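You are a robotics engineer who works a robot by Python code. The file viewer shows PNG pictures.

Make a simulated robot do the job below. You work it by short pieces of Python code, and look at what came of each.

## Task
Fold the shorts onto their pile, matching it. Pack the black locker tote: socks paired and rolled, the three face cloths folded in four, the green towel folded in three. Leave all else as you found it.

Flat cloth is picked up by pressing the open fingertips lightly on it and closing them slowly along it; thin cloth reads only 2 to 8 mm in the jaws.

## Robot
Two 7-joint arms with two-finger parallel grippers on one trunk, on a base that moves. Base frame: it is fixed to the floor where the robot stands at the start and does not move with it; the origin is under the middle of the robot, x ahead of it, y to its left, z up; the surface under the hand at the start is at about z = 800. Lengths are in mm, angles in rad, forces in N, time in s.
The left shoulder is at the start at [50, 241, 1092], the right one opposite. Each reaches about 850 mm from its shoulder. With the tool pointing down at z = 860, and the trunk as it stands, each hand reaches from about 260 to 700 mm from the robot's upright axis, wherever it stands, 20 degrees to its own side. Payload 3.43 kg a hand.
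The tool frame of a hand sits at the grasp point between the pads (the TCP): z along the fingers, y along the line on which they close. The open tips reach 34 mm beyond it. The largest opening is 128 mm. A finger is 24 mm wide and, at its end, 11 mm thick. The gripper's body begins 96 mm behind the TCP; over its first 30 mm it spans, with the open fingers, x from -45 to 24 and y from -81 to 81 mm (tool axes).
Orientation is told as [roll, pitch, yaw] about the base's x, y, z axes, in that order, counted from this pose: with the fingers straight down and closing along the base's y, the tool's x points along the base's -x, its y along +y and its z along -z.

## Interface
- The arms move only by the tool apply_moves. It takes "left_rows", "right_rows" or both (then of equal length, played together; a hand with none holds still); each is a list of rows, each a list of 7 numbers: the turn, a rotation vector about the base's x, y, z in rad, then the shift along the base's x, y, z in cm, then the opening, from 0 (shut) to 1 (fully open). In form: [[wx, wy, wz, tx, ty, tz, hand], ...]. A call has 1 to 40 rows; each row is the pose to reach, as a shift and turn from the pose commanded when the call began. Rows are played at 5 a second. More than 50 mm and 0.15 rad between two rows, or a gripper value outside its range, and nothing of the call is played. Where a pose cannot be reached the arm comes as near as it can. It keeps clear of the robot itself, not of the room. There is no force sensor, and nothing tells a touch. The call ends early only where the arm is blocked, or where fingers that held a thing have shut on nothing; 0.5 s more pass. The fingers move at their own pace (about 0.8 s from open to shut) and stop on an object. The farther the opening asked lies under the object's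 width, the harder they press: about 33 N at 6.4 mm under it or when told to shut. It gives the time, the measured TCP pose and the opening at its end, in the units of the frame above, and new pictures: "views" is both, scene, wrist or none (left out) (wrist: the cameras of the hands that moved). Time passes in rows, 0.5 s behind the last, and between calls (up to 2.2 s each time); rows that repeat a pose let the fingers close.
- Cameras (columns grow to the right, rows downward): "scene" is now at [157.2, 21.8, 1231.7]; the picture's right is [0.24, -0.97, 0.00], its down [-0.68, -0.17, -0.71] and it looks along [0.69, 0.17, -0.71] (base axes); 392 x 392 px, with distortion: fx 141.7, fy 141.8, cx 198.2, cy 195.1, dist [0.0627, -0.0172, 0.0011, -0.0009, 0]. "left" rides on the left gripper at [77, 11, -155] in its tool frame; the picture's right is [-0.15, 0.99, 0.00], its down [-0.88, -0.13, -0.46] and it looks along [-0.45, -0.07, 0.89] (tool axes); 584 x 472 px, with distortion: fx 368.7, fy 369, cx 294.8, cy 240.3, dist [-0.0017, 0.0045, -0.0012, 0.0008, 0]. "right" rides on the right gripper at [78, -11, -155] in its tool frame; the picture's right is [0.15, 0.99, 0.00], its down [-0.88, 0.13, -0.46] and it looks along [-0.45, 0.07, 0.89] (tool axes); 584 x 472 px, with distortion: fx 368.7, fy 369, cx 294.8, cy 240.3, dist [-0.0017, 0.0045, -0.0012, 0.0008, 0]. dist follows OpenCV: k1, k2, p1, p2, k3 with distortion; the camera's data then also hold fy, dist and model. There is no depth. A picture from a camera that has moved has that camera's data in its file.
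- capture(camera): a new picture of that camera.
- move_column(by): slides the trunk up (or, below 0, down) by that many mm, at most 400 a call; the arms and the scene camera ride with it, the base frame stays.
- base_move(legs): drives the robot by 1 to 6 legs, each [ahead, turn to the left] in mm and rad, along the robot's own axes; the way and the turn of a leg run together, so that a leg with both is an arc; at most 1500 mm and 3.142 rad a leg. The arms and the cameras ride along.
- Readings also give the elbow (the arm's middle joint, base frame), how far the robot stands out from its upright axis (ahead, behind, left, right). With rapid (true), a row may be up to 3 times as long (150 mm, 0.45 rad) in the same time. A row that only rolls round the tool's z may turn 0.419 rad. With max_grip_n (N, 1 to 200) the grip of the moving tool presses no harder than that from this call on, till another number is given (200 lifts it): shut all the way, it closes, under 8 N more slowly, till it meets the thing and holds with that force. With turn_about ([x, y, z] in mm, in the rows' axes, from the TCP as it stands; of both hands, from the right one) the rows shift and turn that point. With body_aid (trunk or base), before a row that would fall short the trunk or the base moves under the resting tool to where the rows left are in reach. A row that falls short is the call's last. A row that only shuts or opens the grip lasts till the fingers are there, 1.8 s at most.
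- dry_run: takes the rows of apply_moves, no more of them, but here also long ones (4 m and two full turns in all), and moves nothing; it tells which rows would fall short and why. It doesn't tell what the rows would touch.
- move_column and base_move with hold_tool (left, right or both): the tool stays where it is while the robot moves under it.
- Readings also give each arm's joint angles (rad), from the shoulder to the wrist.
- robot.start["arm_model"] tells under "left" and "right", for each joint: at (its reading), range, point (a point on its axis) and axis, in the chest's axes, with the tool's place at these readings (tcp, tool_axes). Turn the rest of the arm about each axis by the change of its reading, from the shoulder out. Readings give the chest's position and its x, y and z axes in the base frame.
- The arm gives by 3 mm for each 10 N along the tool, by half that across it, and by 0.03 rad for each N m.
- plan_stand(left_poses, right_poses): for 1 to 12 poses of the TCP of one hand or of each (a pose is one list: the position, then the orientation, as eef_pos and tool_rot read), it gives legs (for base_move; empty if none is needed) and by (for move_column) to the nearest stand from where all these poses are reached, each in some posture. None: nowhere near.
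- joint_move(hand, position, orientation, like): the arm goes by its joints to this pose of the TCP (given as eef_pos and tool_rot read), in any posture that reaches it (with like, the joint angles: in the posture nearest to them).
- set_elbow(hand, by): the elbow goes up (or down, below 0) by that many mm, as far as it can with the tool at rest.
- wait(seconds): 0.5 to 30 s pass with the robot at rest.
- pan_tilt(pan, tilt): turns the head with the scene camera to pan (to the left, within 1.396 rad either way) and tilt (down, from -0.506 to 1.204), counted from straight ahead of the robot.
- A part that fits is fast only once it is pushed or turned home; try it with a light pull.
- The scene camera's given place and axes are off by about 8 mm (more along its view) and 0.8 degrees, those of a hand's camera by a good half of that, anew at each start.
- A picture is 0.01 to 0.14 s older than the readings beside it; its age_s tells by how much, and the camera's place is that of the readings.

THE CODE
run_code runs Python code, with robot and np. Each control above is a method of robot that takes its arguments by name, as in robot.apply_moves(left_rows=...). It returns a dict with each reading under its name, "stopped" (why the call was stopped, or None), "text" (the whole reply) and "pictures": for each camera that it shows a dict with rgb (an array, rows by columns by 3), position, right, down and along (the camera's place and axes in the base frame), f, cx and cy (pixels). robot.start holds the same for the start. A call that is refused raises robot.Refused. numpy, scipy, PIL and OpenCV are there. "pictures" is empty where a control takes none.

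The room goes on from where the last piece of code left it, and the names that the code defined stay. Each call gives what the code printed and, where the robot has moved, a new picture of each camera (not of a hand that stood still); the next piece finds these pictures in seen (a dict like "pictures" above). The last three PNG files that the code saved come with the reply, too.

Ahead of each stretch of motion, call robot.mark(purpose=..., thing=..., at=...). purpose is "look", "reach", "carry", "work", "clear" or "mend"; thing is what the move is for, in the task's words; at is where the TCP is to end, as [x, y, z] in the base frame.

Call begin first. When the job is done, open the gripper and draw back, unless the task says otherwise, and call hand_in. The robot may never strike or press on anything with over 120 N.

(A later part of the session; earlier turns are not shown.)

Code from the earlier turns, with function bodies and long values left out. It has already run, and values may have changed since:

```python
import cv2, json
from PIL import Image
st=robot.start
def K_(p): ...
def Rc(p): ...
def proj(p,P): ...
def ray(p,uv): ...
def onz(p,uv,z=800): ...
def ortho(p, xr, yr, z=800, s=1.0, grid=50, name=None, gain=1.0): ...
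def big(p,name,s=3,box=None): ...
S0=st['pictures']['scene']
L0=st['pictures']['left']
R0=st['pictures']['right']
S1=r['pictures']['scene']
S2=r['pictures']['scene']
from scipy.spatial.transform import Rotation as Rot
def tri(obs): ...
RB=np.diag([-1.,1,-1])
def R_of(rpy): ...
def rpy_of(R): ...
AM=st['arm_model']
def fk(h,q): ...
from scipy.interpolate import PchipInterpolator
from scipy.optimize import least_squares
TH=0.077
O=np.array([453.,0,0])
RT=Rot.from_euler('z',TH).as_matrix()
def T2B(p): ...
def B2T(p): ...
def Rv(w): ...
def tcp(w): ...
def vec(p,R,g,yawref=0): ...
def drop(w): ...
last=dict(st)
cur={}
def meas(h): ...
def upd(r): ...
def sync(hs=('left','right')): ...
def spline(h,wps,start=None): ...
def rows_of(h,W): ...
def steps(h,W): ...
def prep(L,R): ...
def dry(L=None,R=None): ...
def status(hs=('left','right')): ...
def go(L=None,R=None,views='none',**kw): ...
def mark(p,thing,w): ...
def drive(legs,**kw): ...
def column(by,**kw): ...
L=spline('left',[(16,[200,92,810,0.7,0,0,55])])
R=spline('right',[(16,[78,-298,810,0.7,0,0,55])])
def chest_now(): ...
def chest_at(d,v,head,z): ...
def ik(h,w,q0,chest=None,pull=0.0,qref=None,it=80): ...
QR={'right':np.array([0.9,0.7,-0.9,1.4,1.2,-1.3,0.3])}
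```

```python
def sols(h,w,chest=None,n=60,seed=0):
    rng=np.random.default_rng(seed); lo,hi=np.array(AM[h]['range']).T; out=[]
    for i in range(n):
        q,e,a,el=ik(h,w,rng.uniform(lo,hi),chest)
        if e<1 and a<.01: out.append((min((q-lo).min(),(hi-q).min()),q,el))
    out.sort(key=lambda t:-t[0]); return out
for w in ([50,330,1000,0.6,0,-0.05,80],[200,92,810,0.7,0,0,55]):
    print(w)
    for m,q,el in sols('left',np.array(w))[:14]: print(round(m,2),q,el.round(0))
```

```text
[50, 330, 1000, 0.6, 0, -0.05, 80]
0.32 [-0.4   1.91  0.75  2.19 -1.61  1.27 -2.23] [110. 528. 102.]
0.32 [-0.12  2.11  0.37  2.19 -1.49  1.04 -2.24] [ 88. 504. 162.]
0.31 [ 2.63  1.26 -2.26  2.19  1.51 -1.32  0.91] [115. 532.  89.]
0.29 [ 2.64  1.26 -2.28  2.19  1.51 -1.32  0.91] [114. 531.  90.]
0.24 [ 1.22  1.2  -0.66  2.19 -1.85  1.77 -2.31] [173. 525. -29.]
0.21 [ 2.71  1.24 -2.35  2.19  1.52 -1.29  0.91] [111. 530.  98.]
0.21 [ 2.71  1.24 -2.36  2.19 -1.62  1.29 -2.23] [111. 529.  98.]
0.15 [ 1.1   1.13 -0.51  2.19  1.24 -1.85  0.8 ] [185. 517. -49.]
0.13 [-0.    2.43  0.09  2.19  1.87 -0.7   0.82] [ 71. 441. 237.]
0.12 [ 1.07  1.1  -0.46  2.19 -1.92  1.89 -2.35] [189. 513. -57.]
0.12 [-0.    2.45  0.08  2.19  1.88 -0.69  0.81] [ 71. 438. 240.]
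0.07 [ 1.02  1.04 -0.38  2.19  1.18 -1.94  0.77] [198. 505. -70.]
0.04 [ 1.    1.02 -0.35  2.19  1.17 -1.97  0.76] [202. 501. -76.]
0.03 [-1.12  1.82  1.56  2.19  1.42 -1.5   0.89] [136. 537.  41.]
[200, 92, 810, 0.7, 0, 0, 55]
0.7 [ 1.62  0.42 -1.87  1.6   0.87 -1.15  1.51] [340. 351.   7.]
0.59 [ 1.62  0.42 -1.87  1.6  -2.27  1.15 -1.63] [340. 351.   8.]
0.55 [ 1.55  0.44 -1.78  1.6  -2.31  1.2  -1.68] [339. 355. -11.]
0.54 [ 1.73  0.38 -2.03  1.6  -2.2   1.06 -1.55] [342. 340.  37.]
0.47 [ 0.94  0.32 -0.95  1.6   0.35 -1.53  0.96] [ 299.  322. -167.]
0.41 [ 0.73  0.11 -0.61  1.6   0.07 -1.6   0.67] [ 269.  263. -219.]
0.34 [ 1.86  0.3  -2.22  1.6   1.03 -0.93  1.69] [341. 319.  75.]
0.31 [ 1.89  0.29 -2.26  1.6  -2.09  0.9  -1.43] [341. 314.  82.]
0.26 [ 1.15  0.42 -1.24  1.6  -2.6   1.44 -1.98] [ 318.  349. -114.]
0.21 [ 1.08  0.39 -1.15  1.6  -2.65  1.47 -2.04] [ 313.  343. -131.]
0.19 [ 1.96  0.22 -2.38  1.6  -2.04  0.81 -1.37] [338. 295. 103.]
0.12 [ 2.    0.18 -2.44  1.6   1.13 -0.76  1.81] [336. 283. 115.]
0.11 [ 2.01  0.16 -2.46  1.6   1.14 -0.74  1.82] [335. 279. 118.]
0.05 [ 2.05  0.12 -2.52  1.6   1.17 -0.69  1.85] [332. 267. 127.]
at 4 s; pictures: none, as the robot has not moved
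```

```python
CAMT={}
for h,P in(('left',L0),('right',R0)):
    p=np.array(st[h+'_eef_pos']); R=R_of(st[h+'_tool_rot'])
    CAMT[h]=(R.T@(P['position']-p), Rc(P)@R)
def camat(h,w):
    R=Rv(w); t,M=CAMT[h]; A=M@R.T
    d=dict(L0); d.update(position=tcp(w)+R@t,right=A[0],down=A[1],along=A[2]); return d
def jpath(h,q1,n=8):
    c,C=chest_now(); q0=np.array(last[h+'_joint angles'])
    for s in np.linspace(0,1,n+1):
        p,R,pts,_=fk(h,q0+s*(np.array(q1)-q0)); print(vec(c+C@p,C@R,0)[:6],'elbow',(c+C@pts[3]).round(0))
wl=np.array([190,300,990,0.62,0.25,0.4,128])
print(proj(camat('left',wl),T2B([[380,350,820],[380,660,820],[660,350,820],[660,660,820]])))
q,e,a,el=ik('left',wl,[1.2,1,-.8,1.6,1.2,-1.5,.8],qref=[1.2,.9,-1.0,1.6,1.2,-1.4,.8]); print(q,e,a,el)
jpath('left',q); ql=q
```

```text
[[279.94 168.85]
 [485.16 190.1 ]
 [244.03 256.77]
 [389.74 261.65]]
[ 1.47  0.76 -1.07  1.7   0.88 -1.79  1.16] 1.6094789350514597e-06 6.511077738901553e-09 [286.06 442.55 -14.87]
[  47.85  411.75 1008.59   -0.      0.     -0.07] elbow [ 175.  471. 1260.]
[  15.73  515.44 1009.17    0.06    0.05    0.21] elbow [ 116.  507. 1238.]
[-17.35 577.97 976.88   0.08   0.05   0.43] elbow [  75.  534. 1193.]
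[-29.7  596.53 925.93   0.09   0.02   0.58] elbow [  61.  548. 1137.]
[-12.35 576.14 877.9    0.1   -0.     0.64] elbow [  77.  550. 1082.]
[ 31.11 526.55 852.33   0.14   0.     0.63] elbow [ 117.  540. 1041.]
[ 89.06 458.59 861.28   0.22   0.05   0.57] elbow [ 174.  518. 1025.]
[146.86 381.17 908.36   0.38   0.14   0.49] elbow [ 235.  485. 1037.]
[190.   300.   990.     0.62   0.25   0.4 ] elbow [ 286.  443. 1077.]
at 4 s; pictures: none, as the robot has not moved
```

```python
def jdev(h,q1):
    c,C=chest_now(); q0=np.array(last[h+'_joint angles'])
    P=np.array([c+C@fk(h,q0+s*(np.array(q1)-q0))[0] for s in np.linspace(0,1,21)])
    u=P[-1]-P[0]; t=np.clip((P-P[0])@u/(u@u),0,1); dev=np.linalg.norm(P-P[0]-t[:,None]*u,axis=1).max()
    return round(dev),round(min(P[0,2],P[-1,2])-P[:,2].min()),round(np.linalg.norm(np.diff(P,axis=0),axis=1).sum())
for w in ([190,300,990,0.62,0.25,0.4,128],[120,300,980,0.62,0.25,0.4,128],[200,230,930,0.68,0.3,0.5,128]):
    print(w)
    S=[(jdev('left',q),m,q,el) for m,q,el in sols('left',np.array(w),n=150) if q[4]>0 and q[1]<1.57]
    S.sort(key=lambda t:t[2][0])
    for d,m,q,el in S[::max(1,len(S)//10)]: print(d,round(m,2),q,el.round(0))
```

```text
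[190, 300, 990, 0.62, 0.25, 0.4, 128]
(236, 141, 713) 0.03 [ 1.2   0.58 -0.65  1.7   0.56 -1.98  0.94] [304. 401. -82.]
(232, 137, 705) 0.07 [ 1.25  0.63 -0.75  1.7   0.65 -1.94  1.  ] [299. 414. -66.]
(228, 135, 698) 0.12 [ 1.31  0.68 -0.84  1.7   0.72 -1.89  1.06] [295. 425. -51.]
(223, 132, 689) 0.2 [ 1.44  0.75 -1.04  1.7   0.85 -1.8   1.15] [288. 440. -21.]
(215, 135, 685) 0.44 [ 1.81  0.83 -1.55  1.7   1.11 -1.57  1.31] [268. 456.  54.]
(210, 143, 693) 0.61 [ 2.08  0.8  -1.91  1.7   1.27 -1.4   1.38] [255. 450. 106.]
(206, 149, 703) 0.48 [ 2.2   0.76 -2.08  1.7   1.34 -1.3   1.4 ] [248. 442. 131.]
(204, 153, 712) 0.37 [ 2.27  0.72 -2.19  1.7   1.4  -1.24  1.42] [243. 434. 148.]
(201, 157, 728) 0.25 [ 2.35  0.67 -2.32  1.7   1.46 -1.15  1.43] [238. 423. 167.]
(201, 157, 729) 0.24 [ 2.36  0.67 -2.32  1.7   1.47 -1.15  1.43] [238. 422. 169.]
(195, 167, 771) 0.03 [ 2.48  0.55 -2.54  1.7   1.6  -0.99  1.44] [229. 394. 203.]
(195, 167, 771) 0.03 [ 2.48  0.55 -2.54  1.7   1.6  -0.99  1.44] [229. 394. 203.]
(195, 167, 771) 0.03 [ 2.48  0.55 -2.54  1.7   1.6  -0.99  1.44] [229. 394. 203.]
[120, 300, 980, 0.62, 0.25, 0.4, 128]
(206, 106, 600) 0.03 [ 1.28  0.82 -0.86  2.    0.85 -1.98  1.24] [267. 457. -52.]
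(206, 106, 600) 0.03 [ 1.28  0.82 -0.86  2.    0.85 -1.98  1.24] [267. 457. -52.]
(206, 106, 600) 0.03 [ 1.28  0.82 -0.86  2.    0.85 -1.98  1.24] [267. 457. -52.]
(206, 106, 600) 0.03 [ 1.28  0.82 -0.86  2.    0.85 -1.98  1.24] [267. 457. -52.]
(206, 106, 600) 0.03 [ 1.28  0.82 -0.86  2.    0.85 -1.98  1.24] [267. 458. -51.]
(204, 105, 597) 0.07 [ 1.33  0.85 -0.94  2.    0.89 -1.94  1.28] [264. 463. -39.]
(204, 105, 597) 0.07 [ 1.34  0.85 -0.94  2.    0.89 -1.94  1.28] [263. 464. -39.]
(198, 104, 596) 0.3 [ 1.74  0.95 -1.44  2.    1.1  -1.7   1.43] [242. 482.  36.]
(193, 113, 611) 0.51 [ 2.18  0.92 -1.98  2.    1.27 -1.45  1.53] [221. 476. 110.]
(191, 116, 619) 0.45 [ 2.29  0.88 -2.11  2.    1.31 -1.38  1.56] [215. 469. 131.]
(189, 118, 628) 0.36 [ 2.36  0.85 -2.21  2.    1.34 -1.32  1.57] [211. 463. 146.]
(187, 120, 637) 0.28 [ 2.42  0.82 -2.29  2.    1.37 -1.27  1.58] [207. 457. 159.]
(185, 122, 648) 0.21 [ 2.48  0.78 -2.36  2.    1.4  -1.22  1.59] [203. 450. 172.]
(179, 128, 687) 0.03 [ 2.6   0.67 -2.54  2.    1.48 -1.07  1.61] [193. 426. 205.]
(179, 128, 687) 0.03 [ 2.6   0.67 -2.54  2.    1.48 -1.07  1.61] [193. 426. 205.]
(179, 128, 687) 0.03 [ 2.6   0.67 -2.54  2.    1.48 -1.07  1.61] [193. 426. 205.]
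[200, 230, 930, 0.68, 0.3, 0.5, 128]
(264, 24, 834) 0.09 [ 0.81 -0.31  0.02  1.7   2.49  1.78 -2.81] [ 277.  148. -190.]
(265, 25, 838) 0.03 [ 0.81 -0.37  0.08  1.7   2.43  1.74 -2.87] [ 273.  130. -185.]
(265, 25, 838) 0.03 [ 0.81 -0.37  0.08  1.7   2.43  1.74 -2.87] [ 273.  130. -185.]
(263, 20, 826) 0.1 [ 0.83 -0.07 -0.2   1.7   2.77  1.9  -2.59] [ 291.  216. -195.]
(263, 19, 824) 0.03 [ 0.84 -0.01 -0.25  1.7   2.83  1.92 -2.53] [ 294.  232. -193.]
(263, 19, 824) 0.03 [ 0.84 -0.01 -0.25  1.7   2.83  1.92 -2.53] [ 294.  232. -193.]
(263, 19, 824) 0.03 [ 0.84 -0.01 -0.25  1.7   2.83  1.92 -2.53] [ 294.  232. -193.]
(280, 153, 847) 0.08 [ 1.05  0.39 -0.72  1.7   0.28 -1.93  1.11] [ 311.  348. -131.]
(260, 139, 810) 0.22 [ 1.33  0.58 -1.14  1.7   0.64 -1.78  1.41] [314. 396. -55.]
(243, 138, 786) 0.48 [ 1.75  0.63 -1.69  1.7   0.97 -1.53  1.66] [308. 409.  44.]
(232, 145, 789) 0.46 [ 2.05  0.55 -2.11  1.7   1.18 -1.29  1.79] [297. 388. 118.]
(228, 151, 818) 0.19 [ 2.23  0.42 -2.37  1.7   1.33 -1.09  1.86] [287. 356. 165.]
(226, 157, 855) 0.03 [ 2.32  0.32 -2.54  1.7   1.44 -0.95  1.89] [279. 327. 192.]
(226, 157, 856) 0.03 [ 2.32  0.32 -2.54  1.7   1.44 -0.95  1.89] [279. 326. 192.]
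at 4 s; pictures: none, as the robot has not moved
```

```python
def jmove(h,w,like=None):
    w=np.array(w,float); kw={} if like is None else dict(like=[float(x) for x in like])
    r=robot.joint_move(hand=h,position=[float(x) for x in tcp(w)],orientation=[float(x) for x in rpy_of(Rv(w))],**kw); upd(r)
    g=cur[h][6]; cur[h]=w.copy(); cur[h][6]=g
    if r['stopped']: print('!!!',r['text']); sync([h])
    status([h]); return r
def cap(c):
    r=robot.capture(camera=c); return r['pictures'][c]
wl=np.array([120,300,980,0.62,0.25,0.4,128])
mark('reach','the shorts',wl)
try:
    r=jmove('left',wl,[1.74,0.95,-1.44,2.,1.1,-1.7,1.43]); print(r['text'])
except robot.Refused as e: print('refused',e)
```

```text
left meas [120.16 299.76 980.15   0.62   0.25   0.4  128.  ] err [ 0.16 -0.24  0.15] q [1.712, 0.944, -1.393, 1.99, 1.096, -1.733, 1.419]
t 8.4 base [-451.66   34.85 1088.6 ] head -0.077
clock: 8.4
left_eef_pos: [531.0, 298.7, 1006.9]
left_tool_rot: [-0.012, -0.665, 0.485]
left_finger_gap: 128.0
left_joint angles: [1.712, 0.944, -1.393, 1.99, 1.096, -1.733, 1.419]
left_elbow: [245.0, 481.0, 1120.0]
right_eef_pos: [440.4, -4.9, 1042.5]
right_tool_rot: [-0.002, 0.002, 0.0]
right_finger_gap: 128.0
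right_joint angles: [1.888, 0.169, -1.382, 1.388, 1.847, -1.859, 1.288]
right_elbow: [342.0, -274.0, 1189.0]
trunk travel left (down, up): [-263.0, 138.0]
robot x, y, heading: [-0.5, -2.0, -0.0]
stands out: [590.0, 280.0, 540.0, 340.0]
chest position: [-0.0, -0.0, 1088.6]
chest axes: [[1.0, 0.0, 0.0], [0.0, 1.0, 0.0], [0.0, 0.0, 1.0]]
head pan, tilt: [0.749, 0.55]
at 8 s; pictures: scene, left
```

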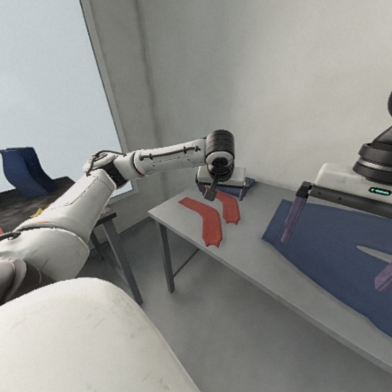

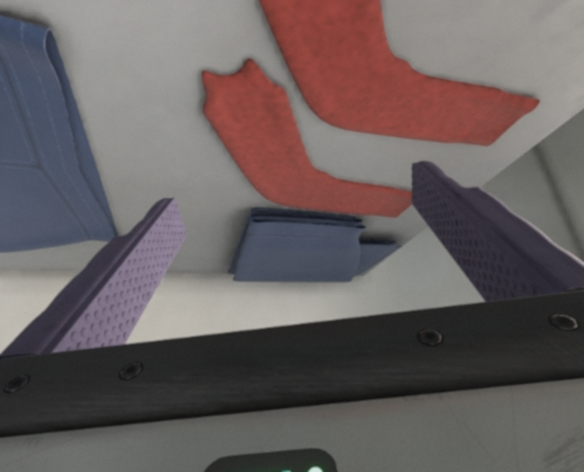

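```python
L1=seen['left']; S3=seen['scene']
def bigr(p,name,s,box,gain=1.0,rot=True):
    a=np.clip(p['rgb'].astype(float)*gain,0,255).astype(np.uint8)
    im=Image.fromarray(a).crop(box); im=im.resize((int(im.width*s),int(im.height*s)),Image.BICUBIC)
    if rot: im=im.rotate(180)
    im.save(name)
bigr(L1,'a.png',6,(215,190,425,300),1.6)
ortho(L1,(700,1200),(300,800),825,2,name='b.png',gain=1.6)
big(S3,'s.png',6,(0,120,140,240))
```

```text
at 8 s; pictures: a.png, b.png, s.png
```

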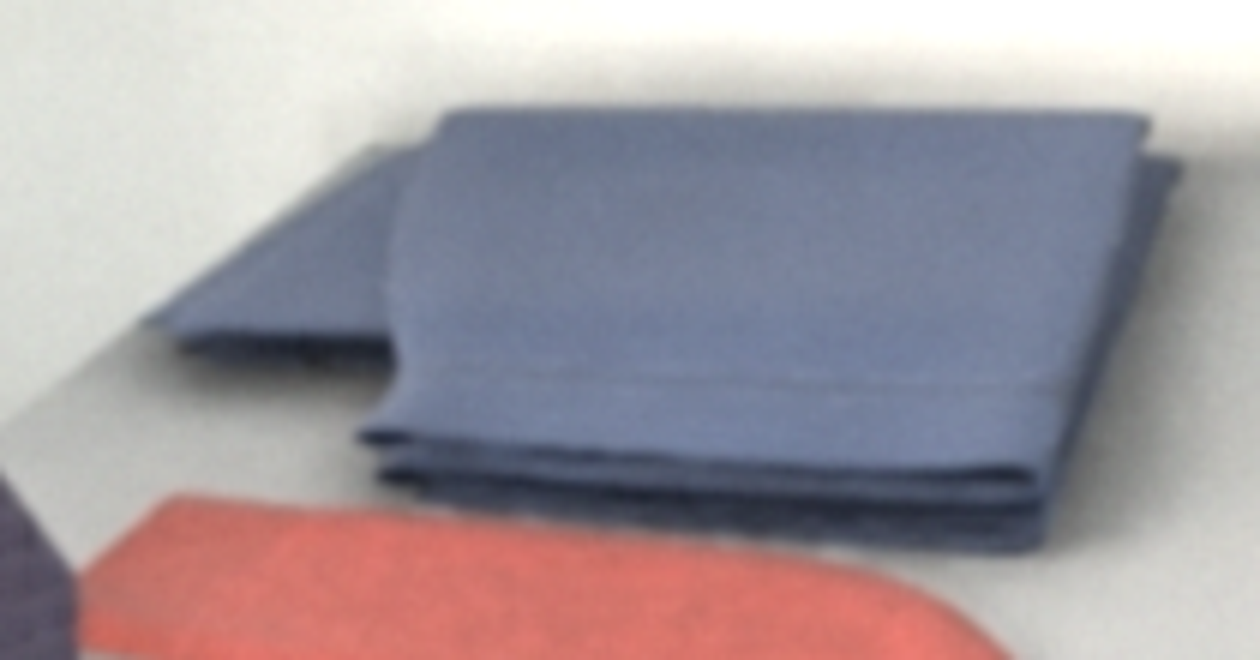

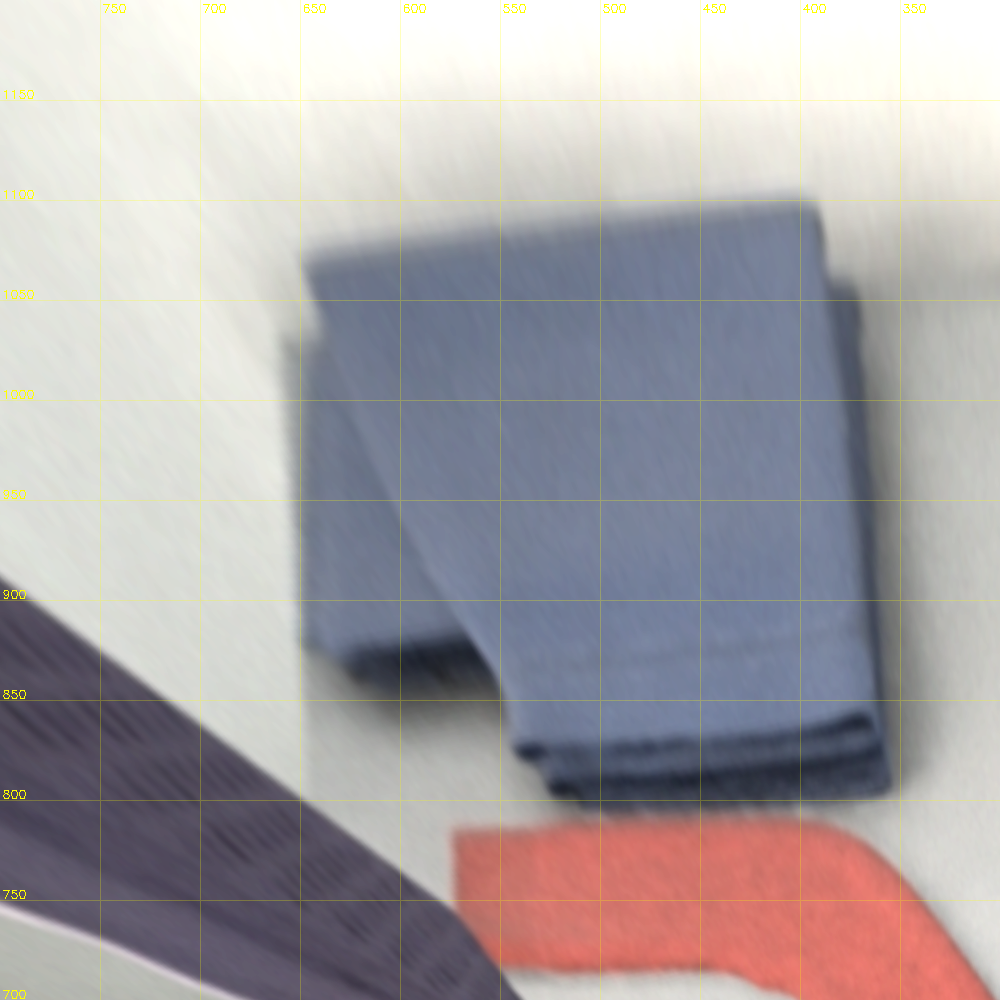

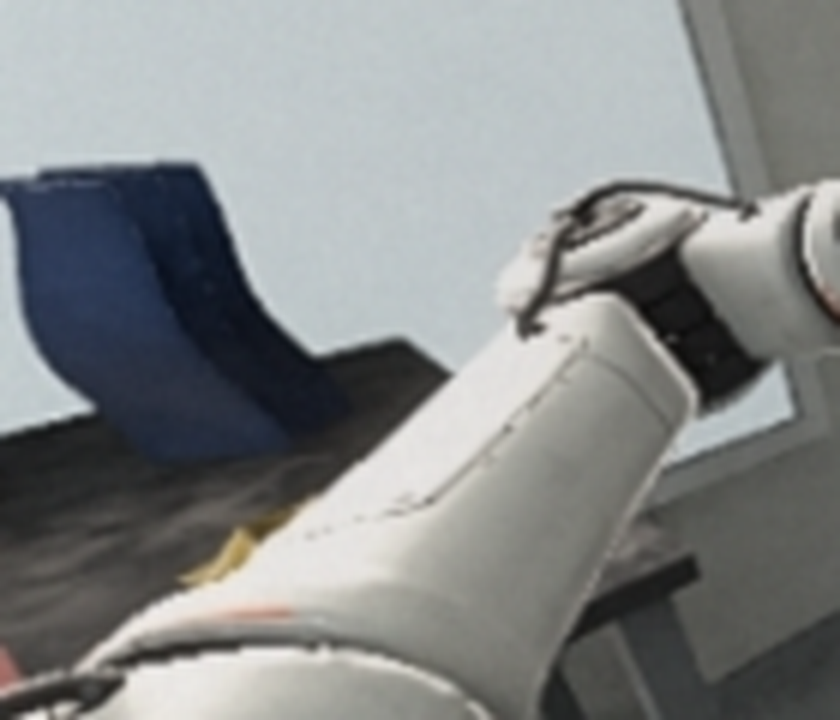

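```python
def sheet(items,name='sheet.png',r=10,z=10,cols=6):
    tiles=[]
    for lab,p,uv in items:
        n=2*r*z; M=np.array([[1/z,0,uv[0]-r],[0,1/z,uv[1]-r]],float)
        t=cv2.warpAffine(p['rgb'],M,(n,n),flags=cv2.INTER_CUBIC|cv2.WARP_INVERSE_MAP)
        t=np.ascontiguousarray(t)
        cv2.drawMarker(t,(n//2,n//2),(0,255,0),cv2.MARKER_CROSS,12,1); cv2.putText(t,lab,(2,12),0,0.45,(255,255,0),1)
        t[:1]=255;t[:,:1]=255; tiles.append(t)
    while len(tiles)%cols: tiles.append(np.zeros_like(tiles[0]))
    Image.fromarray(np.vstack([np.hstack(tiles[i:i+cols]) for i in range(0,len(tiles),cols)])).save(name)
PIC={'L0':L0,'L1':L1,'R0':R0,'S0':S0,'S1':S1,'S2':S2,'S3':S3}
OBS=[('s1a','L0',[148,149]),('s1a','R0',[517,193]),('s1a','S0',[159,211]),('s1a','S2',[218.5,247]),
('s1b','L0',[172,117]),('s1b','R0',[558,174]),('s1b','S0',[148,215]),('s1b','S2',[207,247]),
('s2a','L0',[198,275]),('s2a','L1',[204,69]),('s2a','S0',[171.5,185]),('s2a','S2',[236.5,224]),
('s2b','L0',[221,255]),('s2b','L1',[249,58]),('s2b','S0',[162,187]),('s2b','S2',[227,223.5]),
('c1n','L1',[539,99]),('c1n','S0',[98,181.5]),('c1n','S2',[178,202]),
('c1f','L1',[490,145]),('c1f','S0',[107,173.5]),('c1f','S2',[186,197.5]),
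('tc','L0',[557,17]),('tc','S0',[57.5,205]),('tc','S2',[148,212]),
('wn','R0',[391,296]),('wn','L1',[50,27]),('wn','S0',[195,189.5]),('wn','S1',[35.5,264]),('wn','S2',[261.5,238.5]),
('wf','L1',[113,240]),('wf','S1',[21,205]),('wf','S2',[282,199.5]),
('hn','S0',[321,227]),('hn','S1',[181,203]),('hf','S1',[119,162])]
sheet([(a+' '+b,PIC[b],uv) for a,b,uv in OBS])
```

```text
at 8 s; pictures: sheet.png
```

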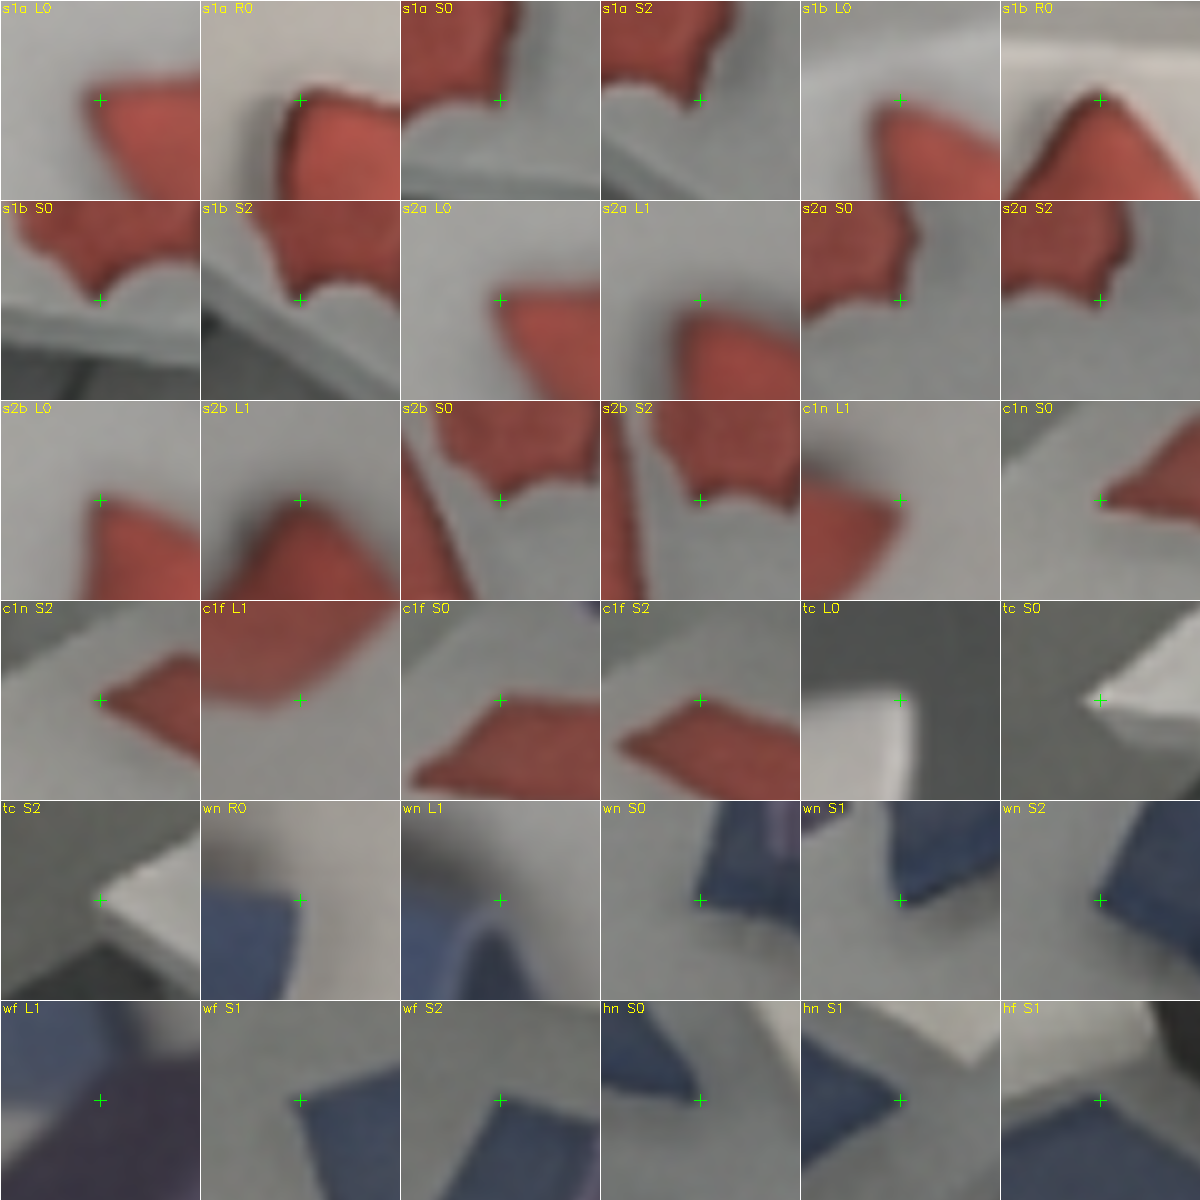

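```python
adj={('s1a','L0'):(-1.3,-1),('s1a','R0'):(-.3,-.7),('s1a','S0'):(0,.3),('s1a','S2'):(-.7,.7),('s1b','L0'):(-1.8,.2),('s1b','R0'):(0,-1),('s1b','S0'):(-.3,.3),('s1b','S2'):(-.3,0),
('s2a','L0'):(-.6,-.8),('s2a','L1'):(-1.6,1.2),('s2a','S0'):(0,.3),('s2a','S2'):(-.3,.5),('s2b','L0'):(-.3,-.2),('s2b','L1'):(0,.2),('s2b','S0'):(0,.3),('s2b','S2'):(-.3,.3),
('c1n','L1'):(.6,.6),('c1f','L1'):(-1,1),('c1f','S0'):(0,-.4),('c1f','S2'):(0,-.3),('tc','L0'):(1,-1.1),('tc','S0'):(-1.3,0),('tc','S2'):(-.5,0),('wn','R0'):(0,0),('wn','L1'):(-1,0),('wn','S0'):(-.4,.4),('wn','S1'):(0,.5),('wn','S2'):(-.4,0)}
OB=[(a,b,np.array(uv)+adj.get((a,b),(0,0))) for a,b,uv in OBS if (a,b) not in(('wf','L1'),('hf','S1'))]
CAMOF=lambda n:{'L':'left','R':'right','S':'scene'}[n[0]]
CAL={c:np.zeros(6) for c in('left','right','scene')}
def fixp(p,c,x=None):
    x=CAL[c] if x is None else x
    A=Rc(p); u,_,vt=np.linalg.svd(A); A=u@vt
    A2=Rot.from_rotvec(x[3:]).as_matrix().T@A
    d=dict(p); d.update(position=np.array(p['position'])+A.T@x[:3],right=A2[0],down=A2[1],along=A2[2]); return d
TIPS=[('L0','left',[12,-64,34],[174.4,197.2]),('L0','left',[-12,-64,34],[186.1,235.8]),('L0','left',[12,64,34],[411.8,163.5]),('L0','left',[-12,64,34],[411.8,202.9]),
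('R0','right',[12,-64,34],[175.5,175.5]),('R0','right',[-12,-64,34],[176.9,216.6]),('R0','right',[12,64,34],[416.9,209.2]),('R0','right',[-12,64,34],[404.9,246.4])]
KNOWN=[(n,np.array(st[h+'_eef_pos'])+R_of(st[h+'_tool_rot'])@np.array(t),np.array(uv)) for n,h,t,uv in TIPS]
ZP={'tc':(0,.3),'s1a':(3,2),'s1b':(3,2),'s2a':(3,2),'s2b':(3,2),'c1n':(3,2),'c1f':(3,2),'wn':(8,4),'wf':(8,4),'hn':(6,4)}
def BA(ztab=(798,6)):
    global PTS,ZT
    ids=sorted({a for a,_,_ in OB}); cams=['left','right','scene']
    X0=[onz(PIC[b],uv,800)[0] for i in ids for a,b,uv in [next(o for o in OB if o[0]==i)]]
    def f(x):
        C={c:x[6*i:6*i+6]*[1,1,1,.001,.001,.001] for i,c in enumerate(cams)}; zt=x[18]; P=dict(zip(ids,x[19:].reshape(-1,3)))
        F={n:fixp(PIC[n],CAMOF(n),C[CAMOF(n)]) for n in {b for _,b,_ in OB}|{k[0] for k in KNOWN}}
        r=[(proj(F[b],P[a])[0]-uv)/(0.5 if b[0]=='S' else 1.0) for a,b,uv in OB]
        r+=[(proj(F[n],X)[0]-uv)/(0.6 if n[0]=='S' else 0.8) for n,X,uv in KNOWN]
        r+=[C['left']/[3,3,3,.005,.005,.005],C['right']/[3,3,3,.005,.005,.005],C['scene']/[5,5,8,.009,.009,.009],[(zt-ztab[0])/ztab[1]]]
        r+=[[(P[i][2]-zt-ZP[i][0])/ZP[i][1]] for i in ids if i in ZP]
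        return np.concatenate(r)
    s=least_squares(f,np.r_[np.zeros(18),798,np.ravel(X0)],loss='soft_l1'); x=s.x
    for i,c in enumerate(cams): CAL[c]=x[6*i:6*i+6]*[1,1,1,.001,.001,.001]; print(c,x[6*i:6*i+6])
    cov=np.linalg.inv(s.jac.T@s.jac); ZT=x[18]; print('ztab',ZT,np.sqrt(cov[18,18]),'rms',np.sqrt(np.mean(s.fun**2)),'max',np.abs(s.fun).max())
    PTS=dict(zip(ids,x[19:].reshape(-1,3)))
    for i in ids: print(i,B2T(PTS[i]))
BA()
def orthoT(p,dr,vr,z,s=1.0,grid=50,name=None,gain=1.0,pts=None):
    q=dict(p); q.update(position=B2T(p['position']),right=np.array(p['right'])@RT,down=np.array(p['down'])@RT,along=np.array(p['along'])@RT)
    im=ortho(q,dr,vr,z,s,grid,None,gain)
    for a in (pts if pts is not None else []): cv2.drawMarker(im,(int((vr[1]-a[1])*s),int((dr[1]-a[0])*s)),(0,255,0),cv2.MARKER_CROSS,12,1)
    if name: Image.fromarray(im).save(name)
    return im
def onT(p,uv,z): return B2T(onz(p,uv,z))
orthoT(fixp(S1,'scene'),(-50,750),(-850,250),805,1.2,name='a.png',gain=1.3)
orthoT(fixp(L1,'left'),(100,750),(0,750),803,1.5,name='b.png',gain=1.3)
orthoT(fixp(R0,'right'),(-50,350),(-400,300),805,1.8,name='c.png',gain=1.3)
```

```text
left [ 0.6   4.08  0.78 -3.91  0.52  0.17]
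right [-1.59 -1.61  4.91 -1.95  5.62  2.32]
scene [  5.02  -2.56 -17.7   11.14   4.83   4.19]
ztab 795.8794653722937 1.564489183704254 rms 0.659896112546953 max 3.1479843043166156
c1f [238.73 608.4  798.63]
c1n [161.61 605.07 799.45]
hn [  57.88 -344.6   802.51]
s1a [ 33.08 251.5  798.29]
s1b [  8.25 288.37 798.5 ]
s2a [198.13 251.18 799.66]
s2b [176.65 289.64 799.83]
tc [  3.53 674.11 795.87]
wf [567.84 131.42 802.69]
wn [182.85 135.14 801.07]
at 8 s; pictures: a.png, b.png, c.png
```

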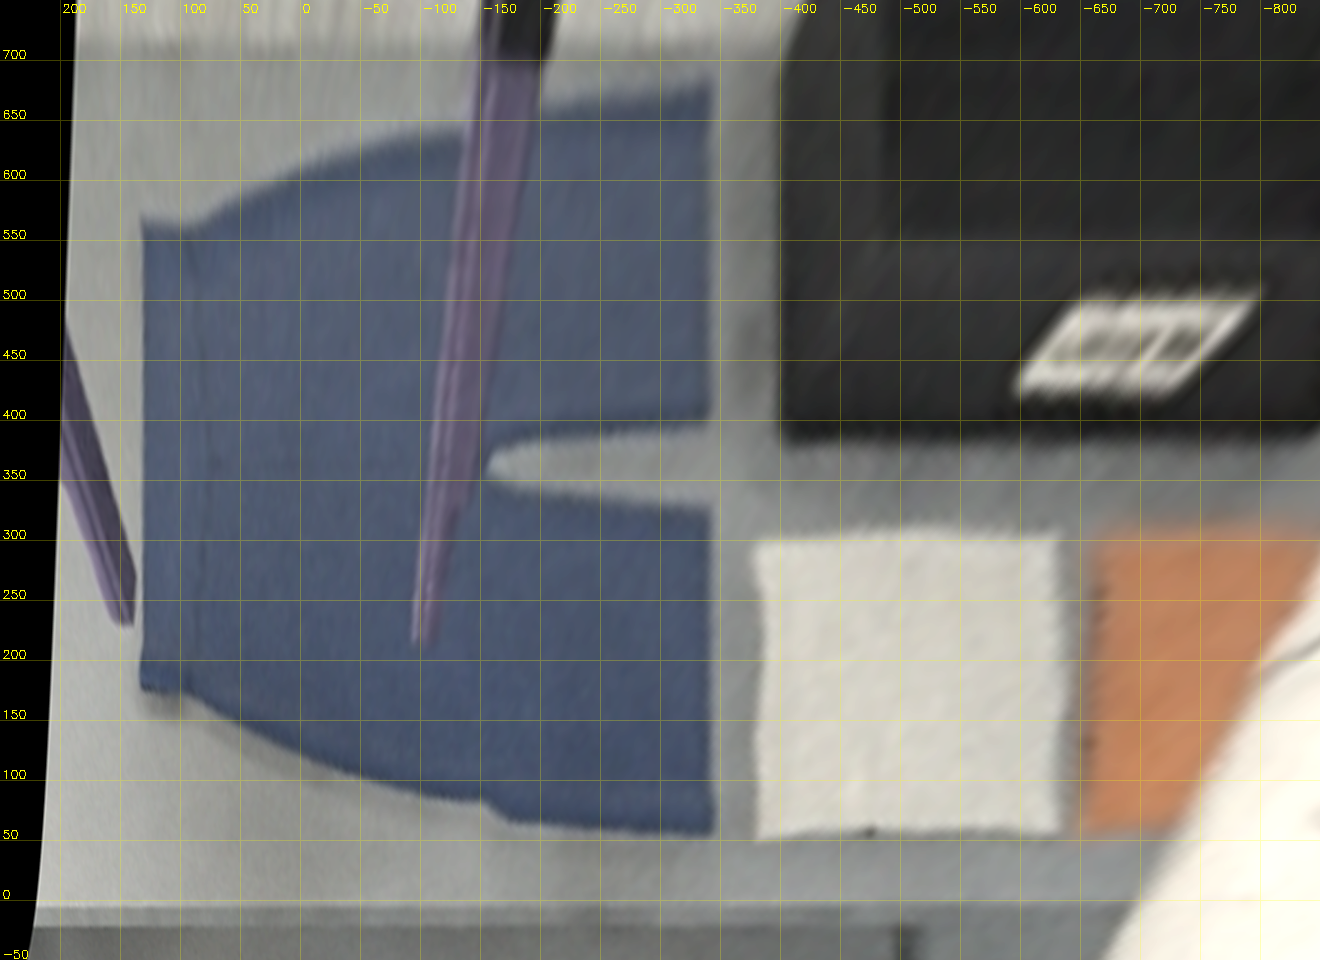

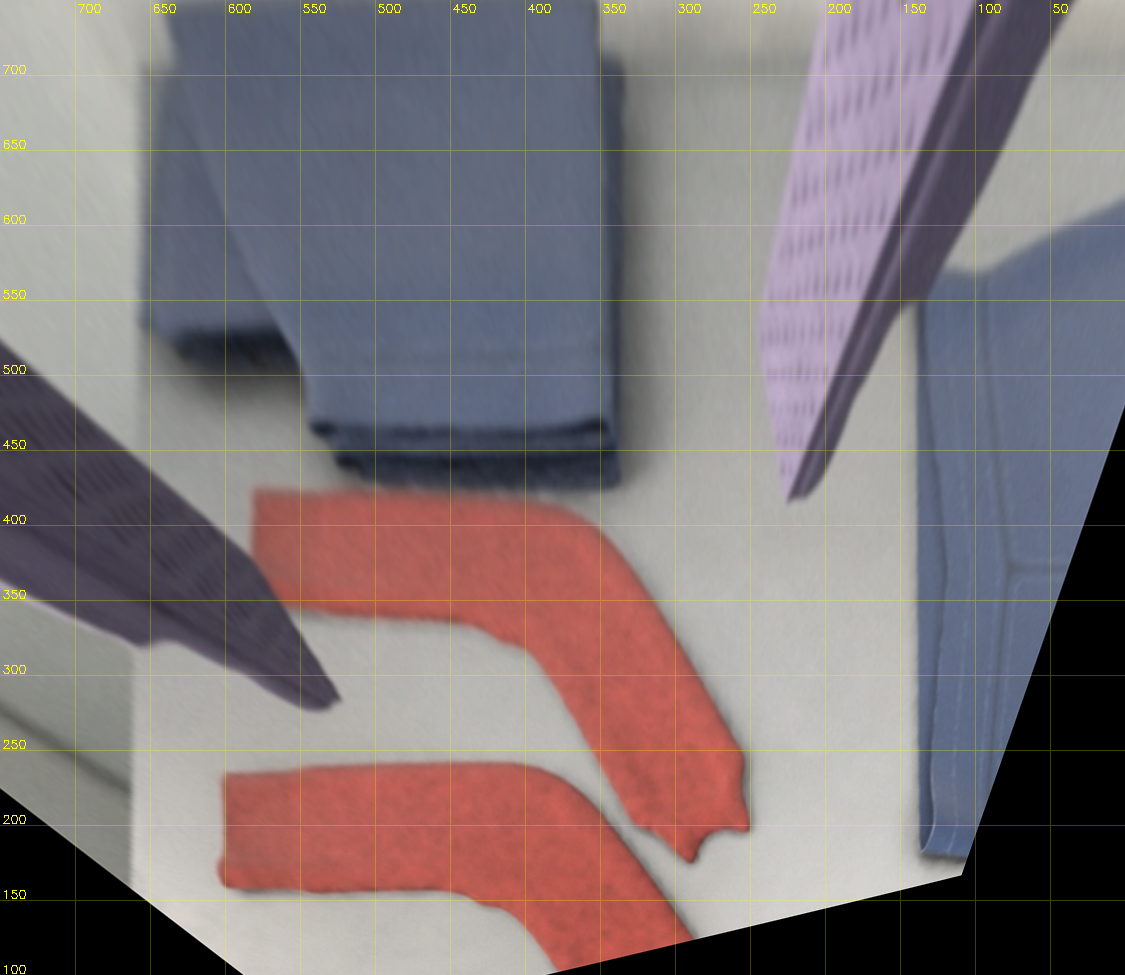

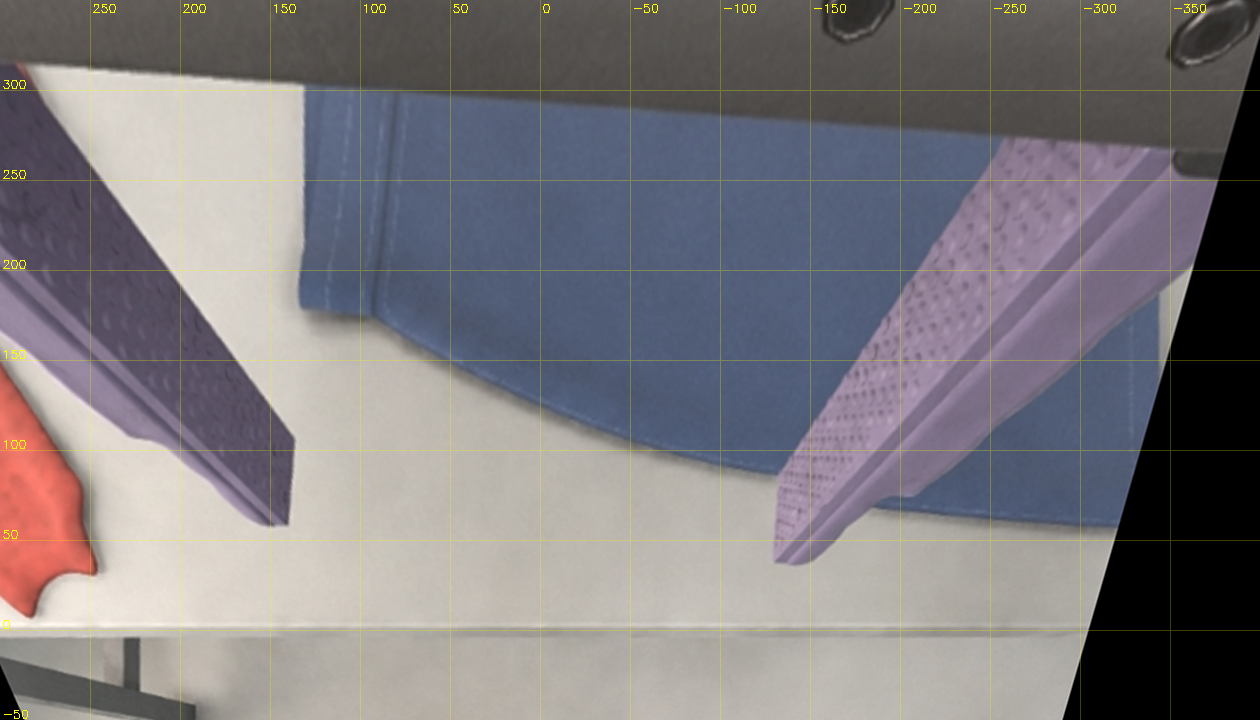

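```python
def dry(L=None,R=None):
    D=prep(L,R); s={h:tuple(map(float,steps(h,W))) for h,W in D.items()}
    t=robot.dry_run(**{h+'_rows':rows_of(h,W) for h,W in D.items()})['text']; print(s,len(list(D.values())[0]),t)
    return t.startswith('every') and all(a<50 and b<.15 for a,b in s.values())
def head(pan,tilt):
    r=robot.pan_tilt(pan=pan,tilt=tilt); upd(r); return r['pictures']['scene']
L=spline('left',[(7,[195,115,880,0.7,0.03,0.05,58]),(12,[202,95,816,0.7,0,0,55])])
R=spline('right',[(8,[75,-285,880,0.68,0,0,58]),(12,[84,-305,816,0.7,0,0,55])])
if dry(L,R):
    mark('reach','the shorts',L[-1]); head(-0.1,0.75)
    go(L,R)
```

```text
{'left': (43.2, 0.071), 'right': (56.2, 0.125)} 12 every row is in reach
at 8 s; pictures: scene
```

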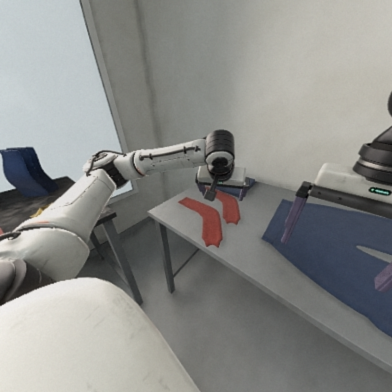

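```python
L=spline('left',[(9,[195,115,880,0.7,0.03,0.05,58]),(14,[202,95,816,0.7,0,0,55])])
R=spline('right',[(10,[75,-285,880,0.68,0,0,58]),(14,[84,-305,816,0.7,0,0,55])])
if dry(L,R):
    mark('reach','the shorts',L[-1]); head(-0.1,0.75)
    go(L,R)
```

```text
{'left': (33.3, 0.054), 'right': (44.8, 0.1)} 14 every row is in reach
left meas [201.72  95.43 815.65   0.7    0.     0.01  54.9 ] err [-0.28  0.43 -0.35] q [1.41, 0.461, -1.581, 1.602, 0.744, -1.293, 1.356]
right meas [  84.15 -305.37  815.74    0.7     0.     -0.     54.9 ] err [ 0.15 -0.37 -0.26] q [1.511, 1.197, -1.749, 2.049, 0.838, -0.934, 1.049]
t 13.1 base [-451.66   34.85 1094.2 ] head -0.077
at 13 s; pictures: scene, right, left
```

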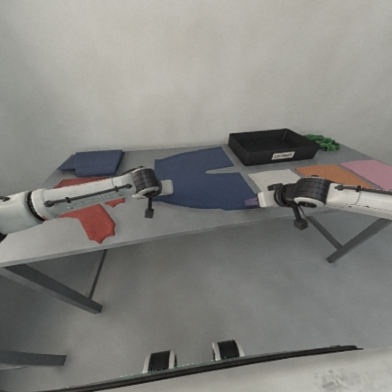

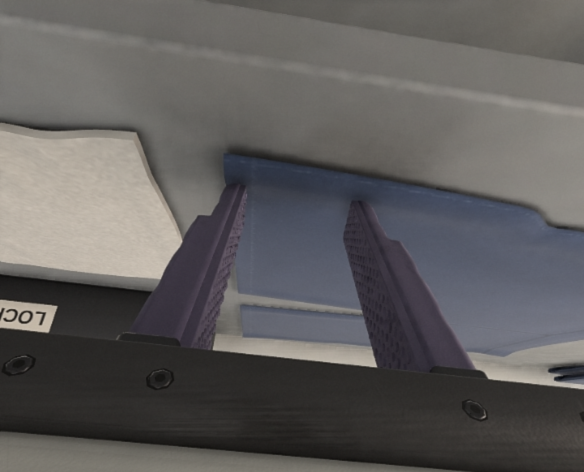

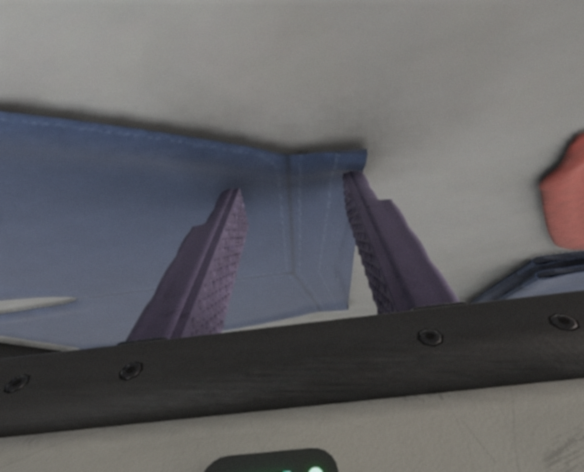

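```python
S4=seen['scene']; L2=seen['left']; R2=seen['right']
big(S4,'s.png',7,(215,110,392,250))
orthoT(fixp(S4,'scene'),(-50,800),(-1450,-300),800,1.1,name='a.png',gain=1.3)
for z in (800,805,810):
    print(z,onT(fixp(R2,'right'),[[224,154]],z),onT(fixp(L2,'left'),[[367,149]],z))
print(tri([(fixp(R2,'right'),[224,154]),(fixp(S0,'scene'),[321,227]),(fixp(S1,'scene'),[181,203])]))
print(tri([(fixp(L2,'left'),[367,149]),(fixp(R0,'right'),[391,296]),(fixp(L1,'left'),[49,27])]))
print(onT(fixp(R2,'right'),[[50,23],[300,65],[560,108]],796))
print(onT(fixp(R2,'right'),[[50,23],[300,65],[560,108]],800))
```

```text
800 [[  62.58 -345.64  800.  ]] [[184.35 136.87 800.  ]]
805 [[  55.28 -344.38  805.  ]] [[177.25 135.51 805.  ]]
810 [[  47.99 -343.12  810.  ]] [[170.14 134.14 810.  ]]
(array([ 537.7, -339. ,  802.5]), [array([ 1. , -0.5]), array([-0.2, -0.2]), array([ 0.2, -0.1])])
(array([624. , 149.3, 801.6]), [array([-1.5,  0.1]), array([0.5, 0.3]), array([ 0.1, -0.6])])
[[   5.37 -403.08  796.  ]
 [   5.85 -315.04  796.  ]
 [   6.52 -213.19  796.  ]]
[[   1.8  -400.04  800.  ]
 [   2.26 -315.16  800.  ]
 [   2.91 -216.97  800.  ]]
at 13 s; pictures: s.png, a.png
```

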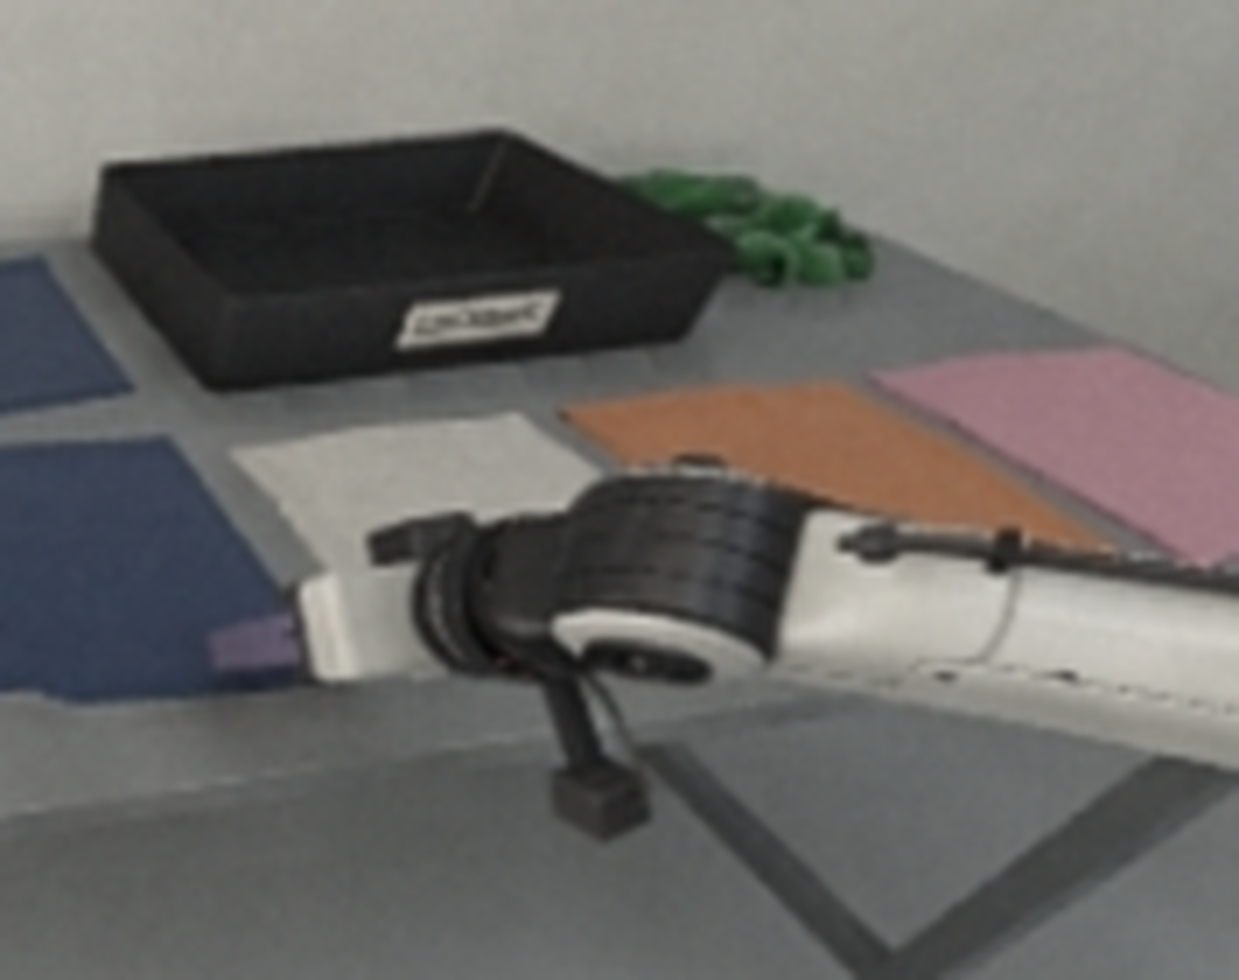

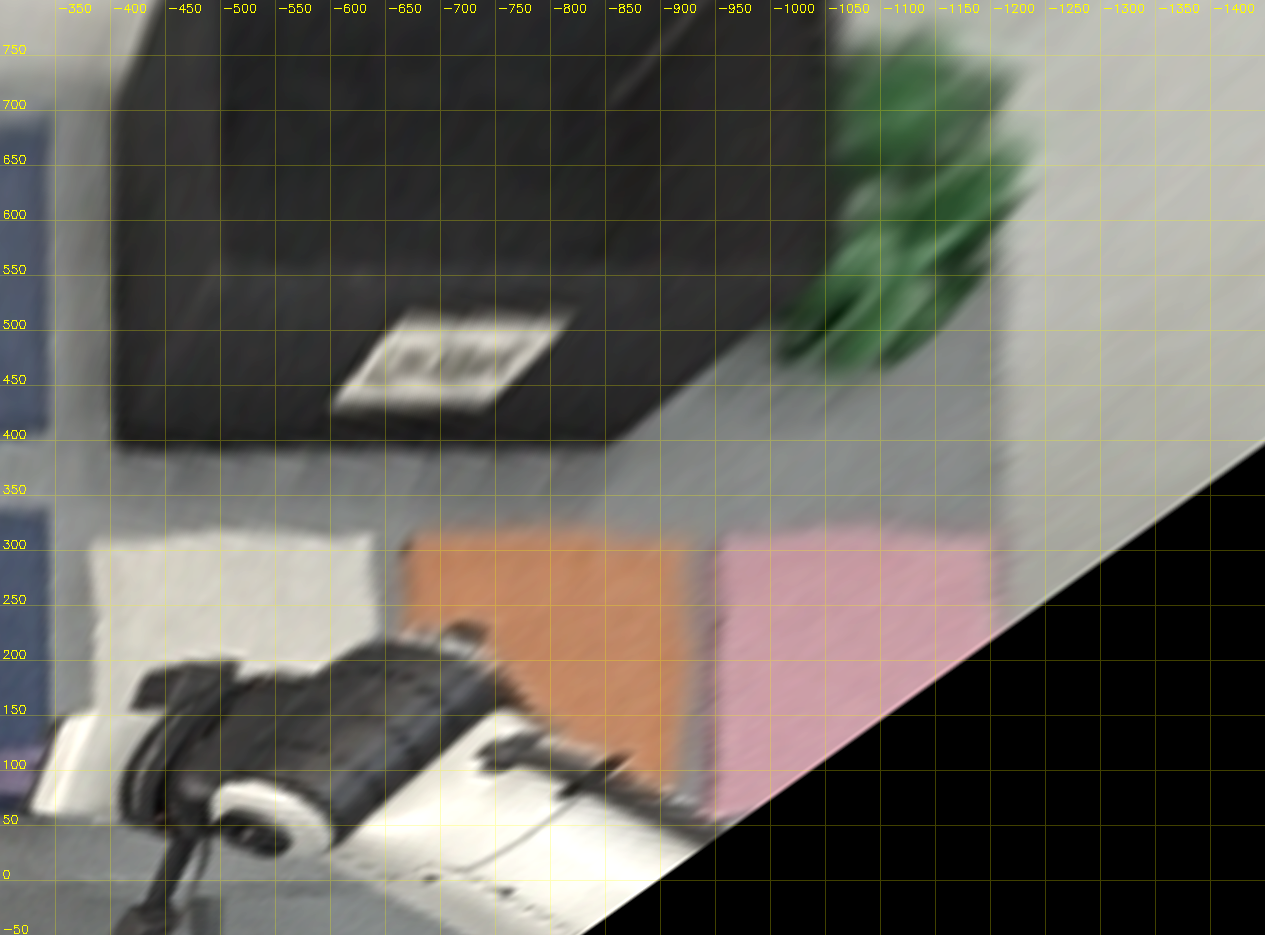

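```python
L=spline('left',[(3,[202,92,806,0.7,0,0,55])])
R=spline('right',[(3,[84,-304,806,0.7,0,0,55])])
r=go(L,R)
```

```text
left meas [202.28  92.59 809.31   0.7    0.01   0.01  55.2 ] err [0.28 0.59 3.31] q [1.396, 0.447, -1.587, 1.588, 0.721, -1.286, 1.365]
right meas [  84.35 -304.44  809.35    0.71   -0.     -0.     54.9 ] err [ 0.35 -0.44  3.35] q [1.491, 1.19, -1.751, 2.042, 0.806, -0.922, 1.066]
t 14.0 base [-452.55   35.02 1094.2 ] head -0.077
at 14 s; pictures: scene, right, left
```

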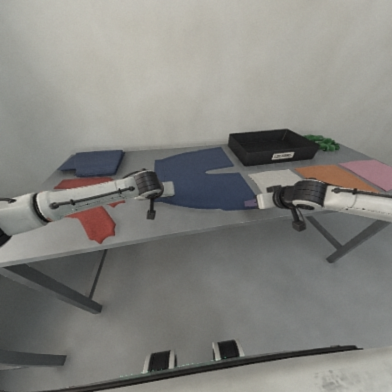

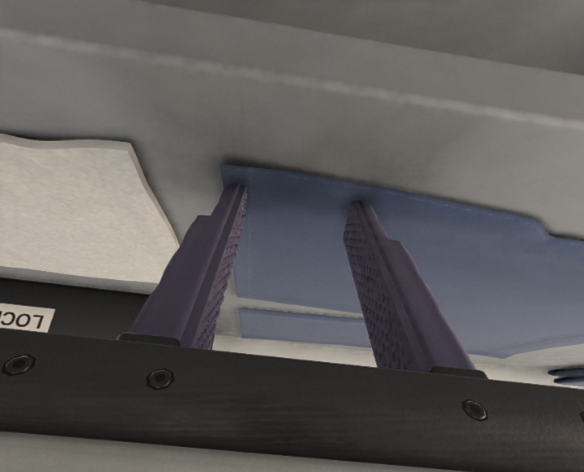

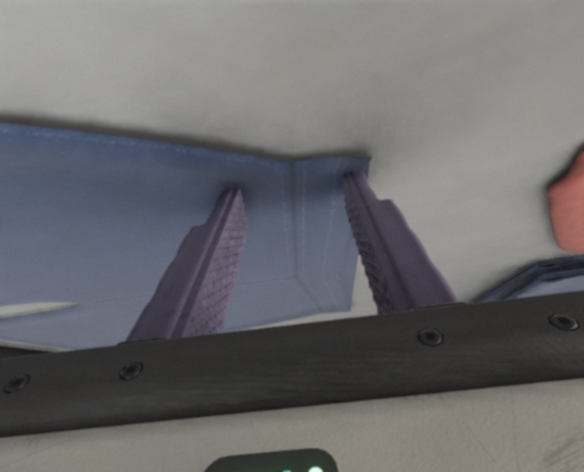

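```python
def closing(h,dz=0,step=6):
    w=cur[h].copy(); w[2]+=dz; W=[]; g=w[6]
    while g>0:
        g=g-step if g-step>=11 else 0
        w=w.copy(); w[6]=g; W.append(w)
    return np.array(W+[W[-1]]*2)
r=go(closing('left',1.3),closing('right',1.3))
```

```text
left meas [201.52  88.72 809.81   0.71  -0.01  -0.     9.3 ] err [-0.48 -3.28  2.51] q [1.393, 0.452, -1.578, 1.595, 0.723, -1.276, 1.361]
right meas [  85.24 -300.98  809.7     0.71    0.01    0.      5.  ] err [1.24 3.02 2.4 ] q [1.487, 1.189, -1.745, 2.044, 0.812, -0.913, 1.063]
t 23.1 base [-452.15   34.98 1094.  ] head -0.077
at 23 s; pictures: scene, right, left
```

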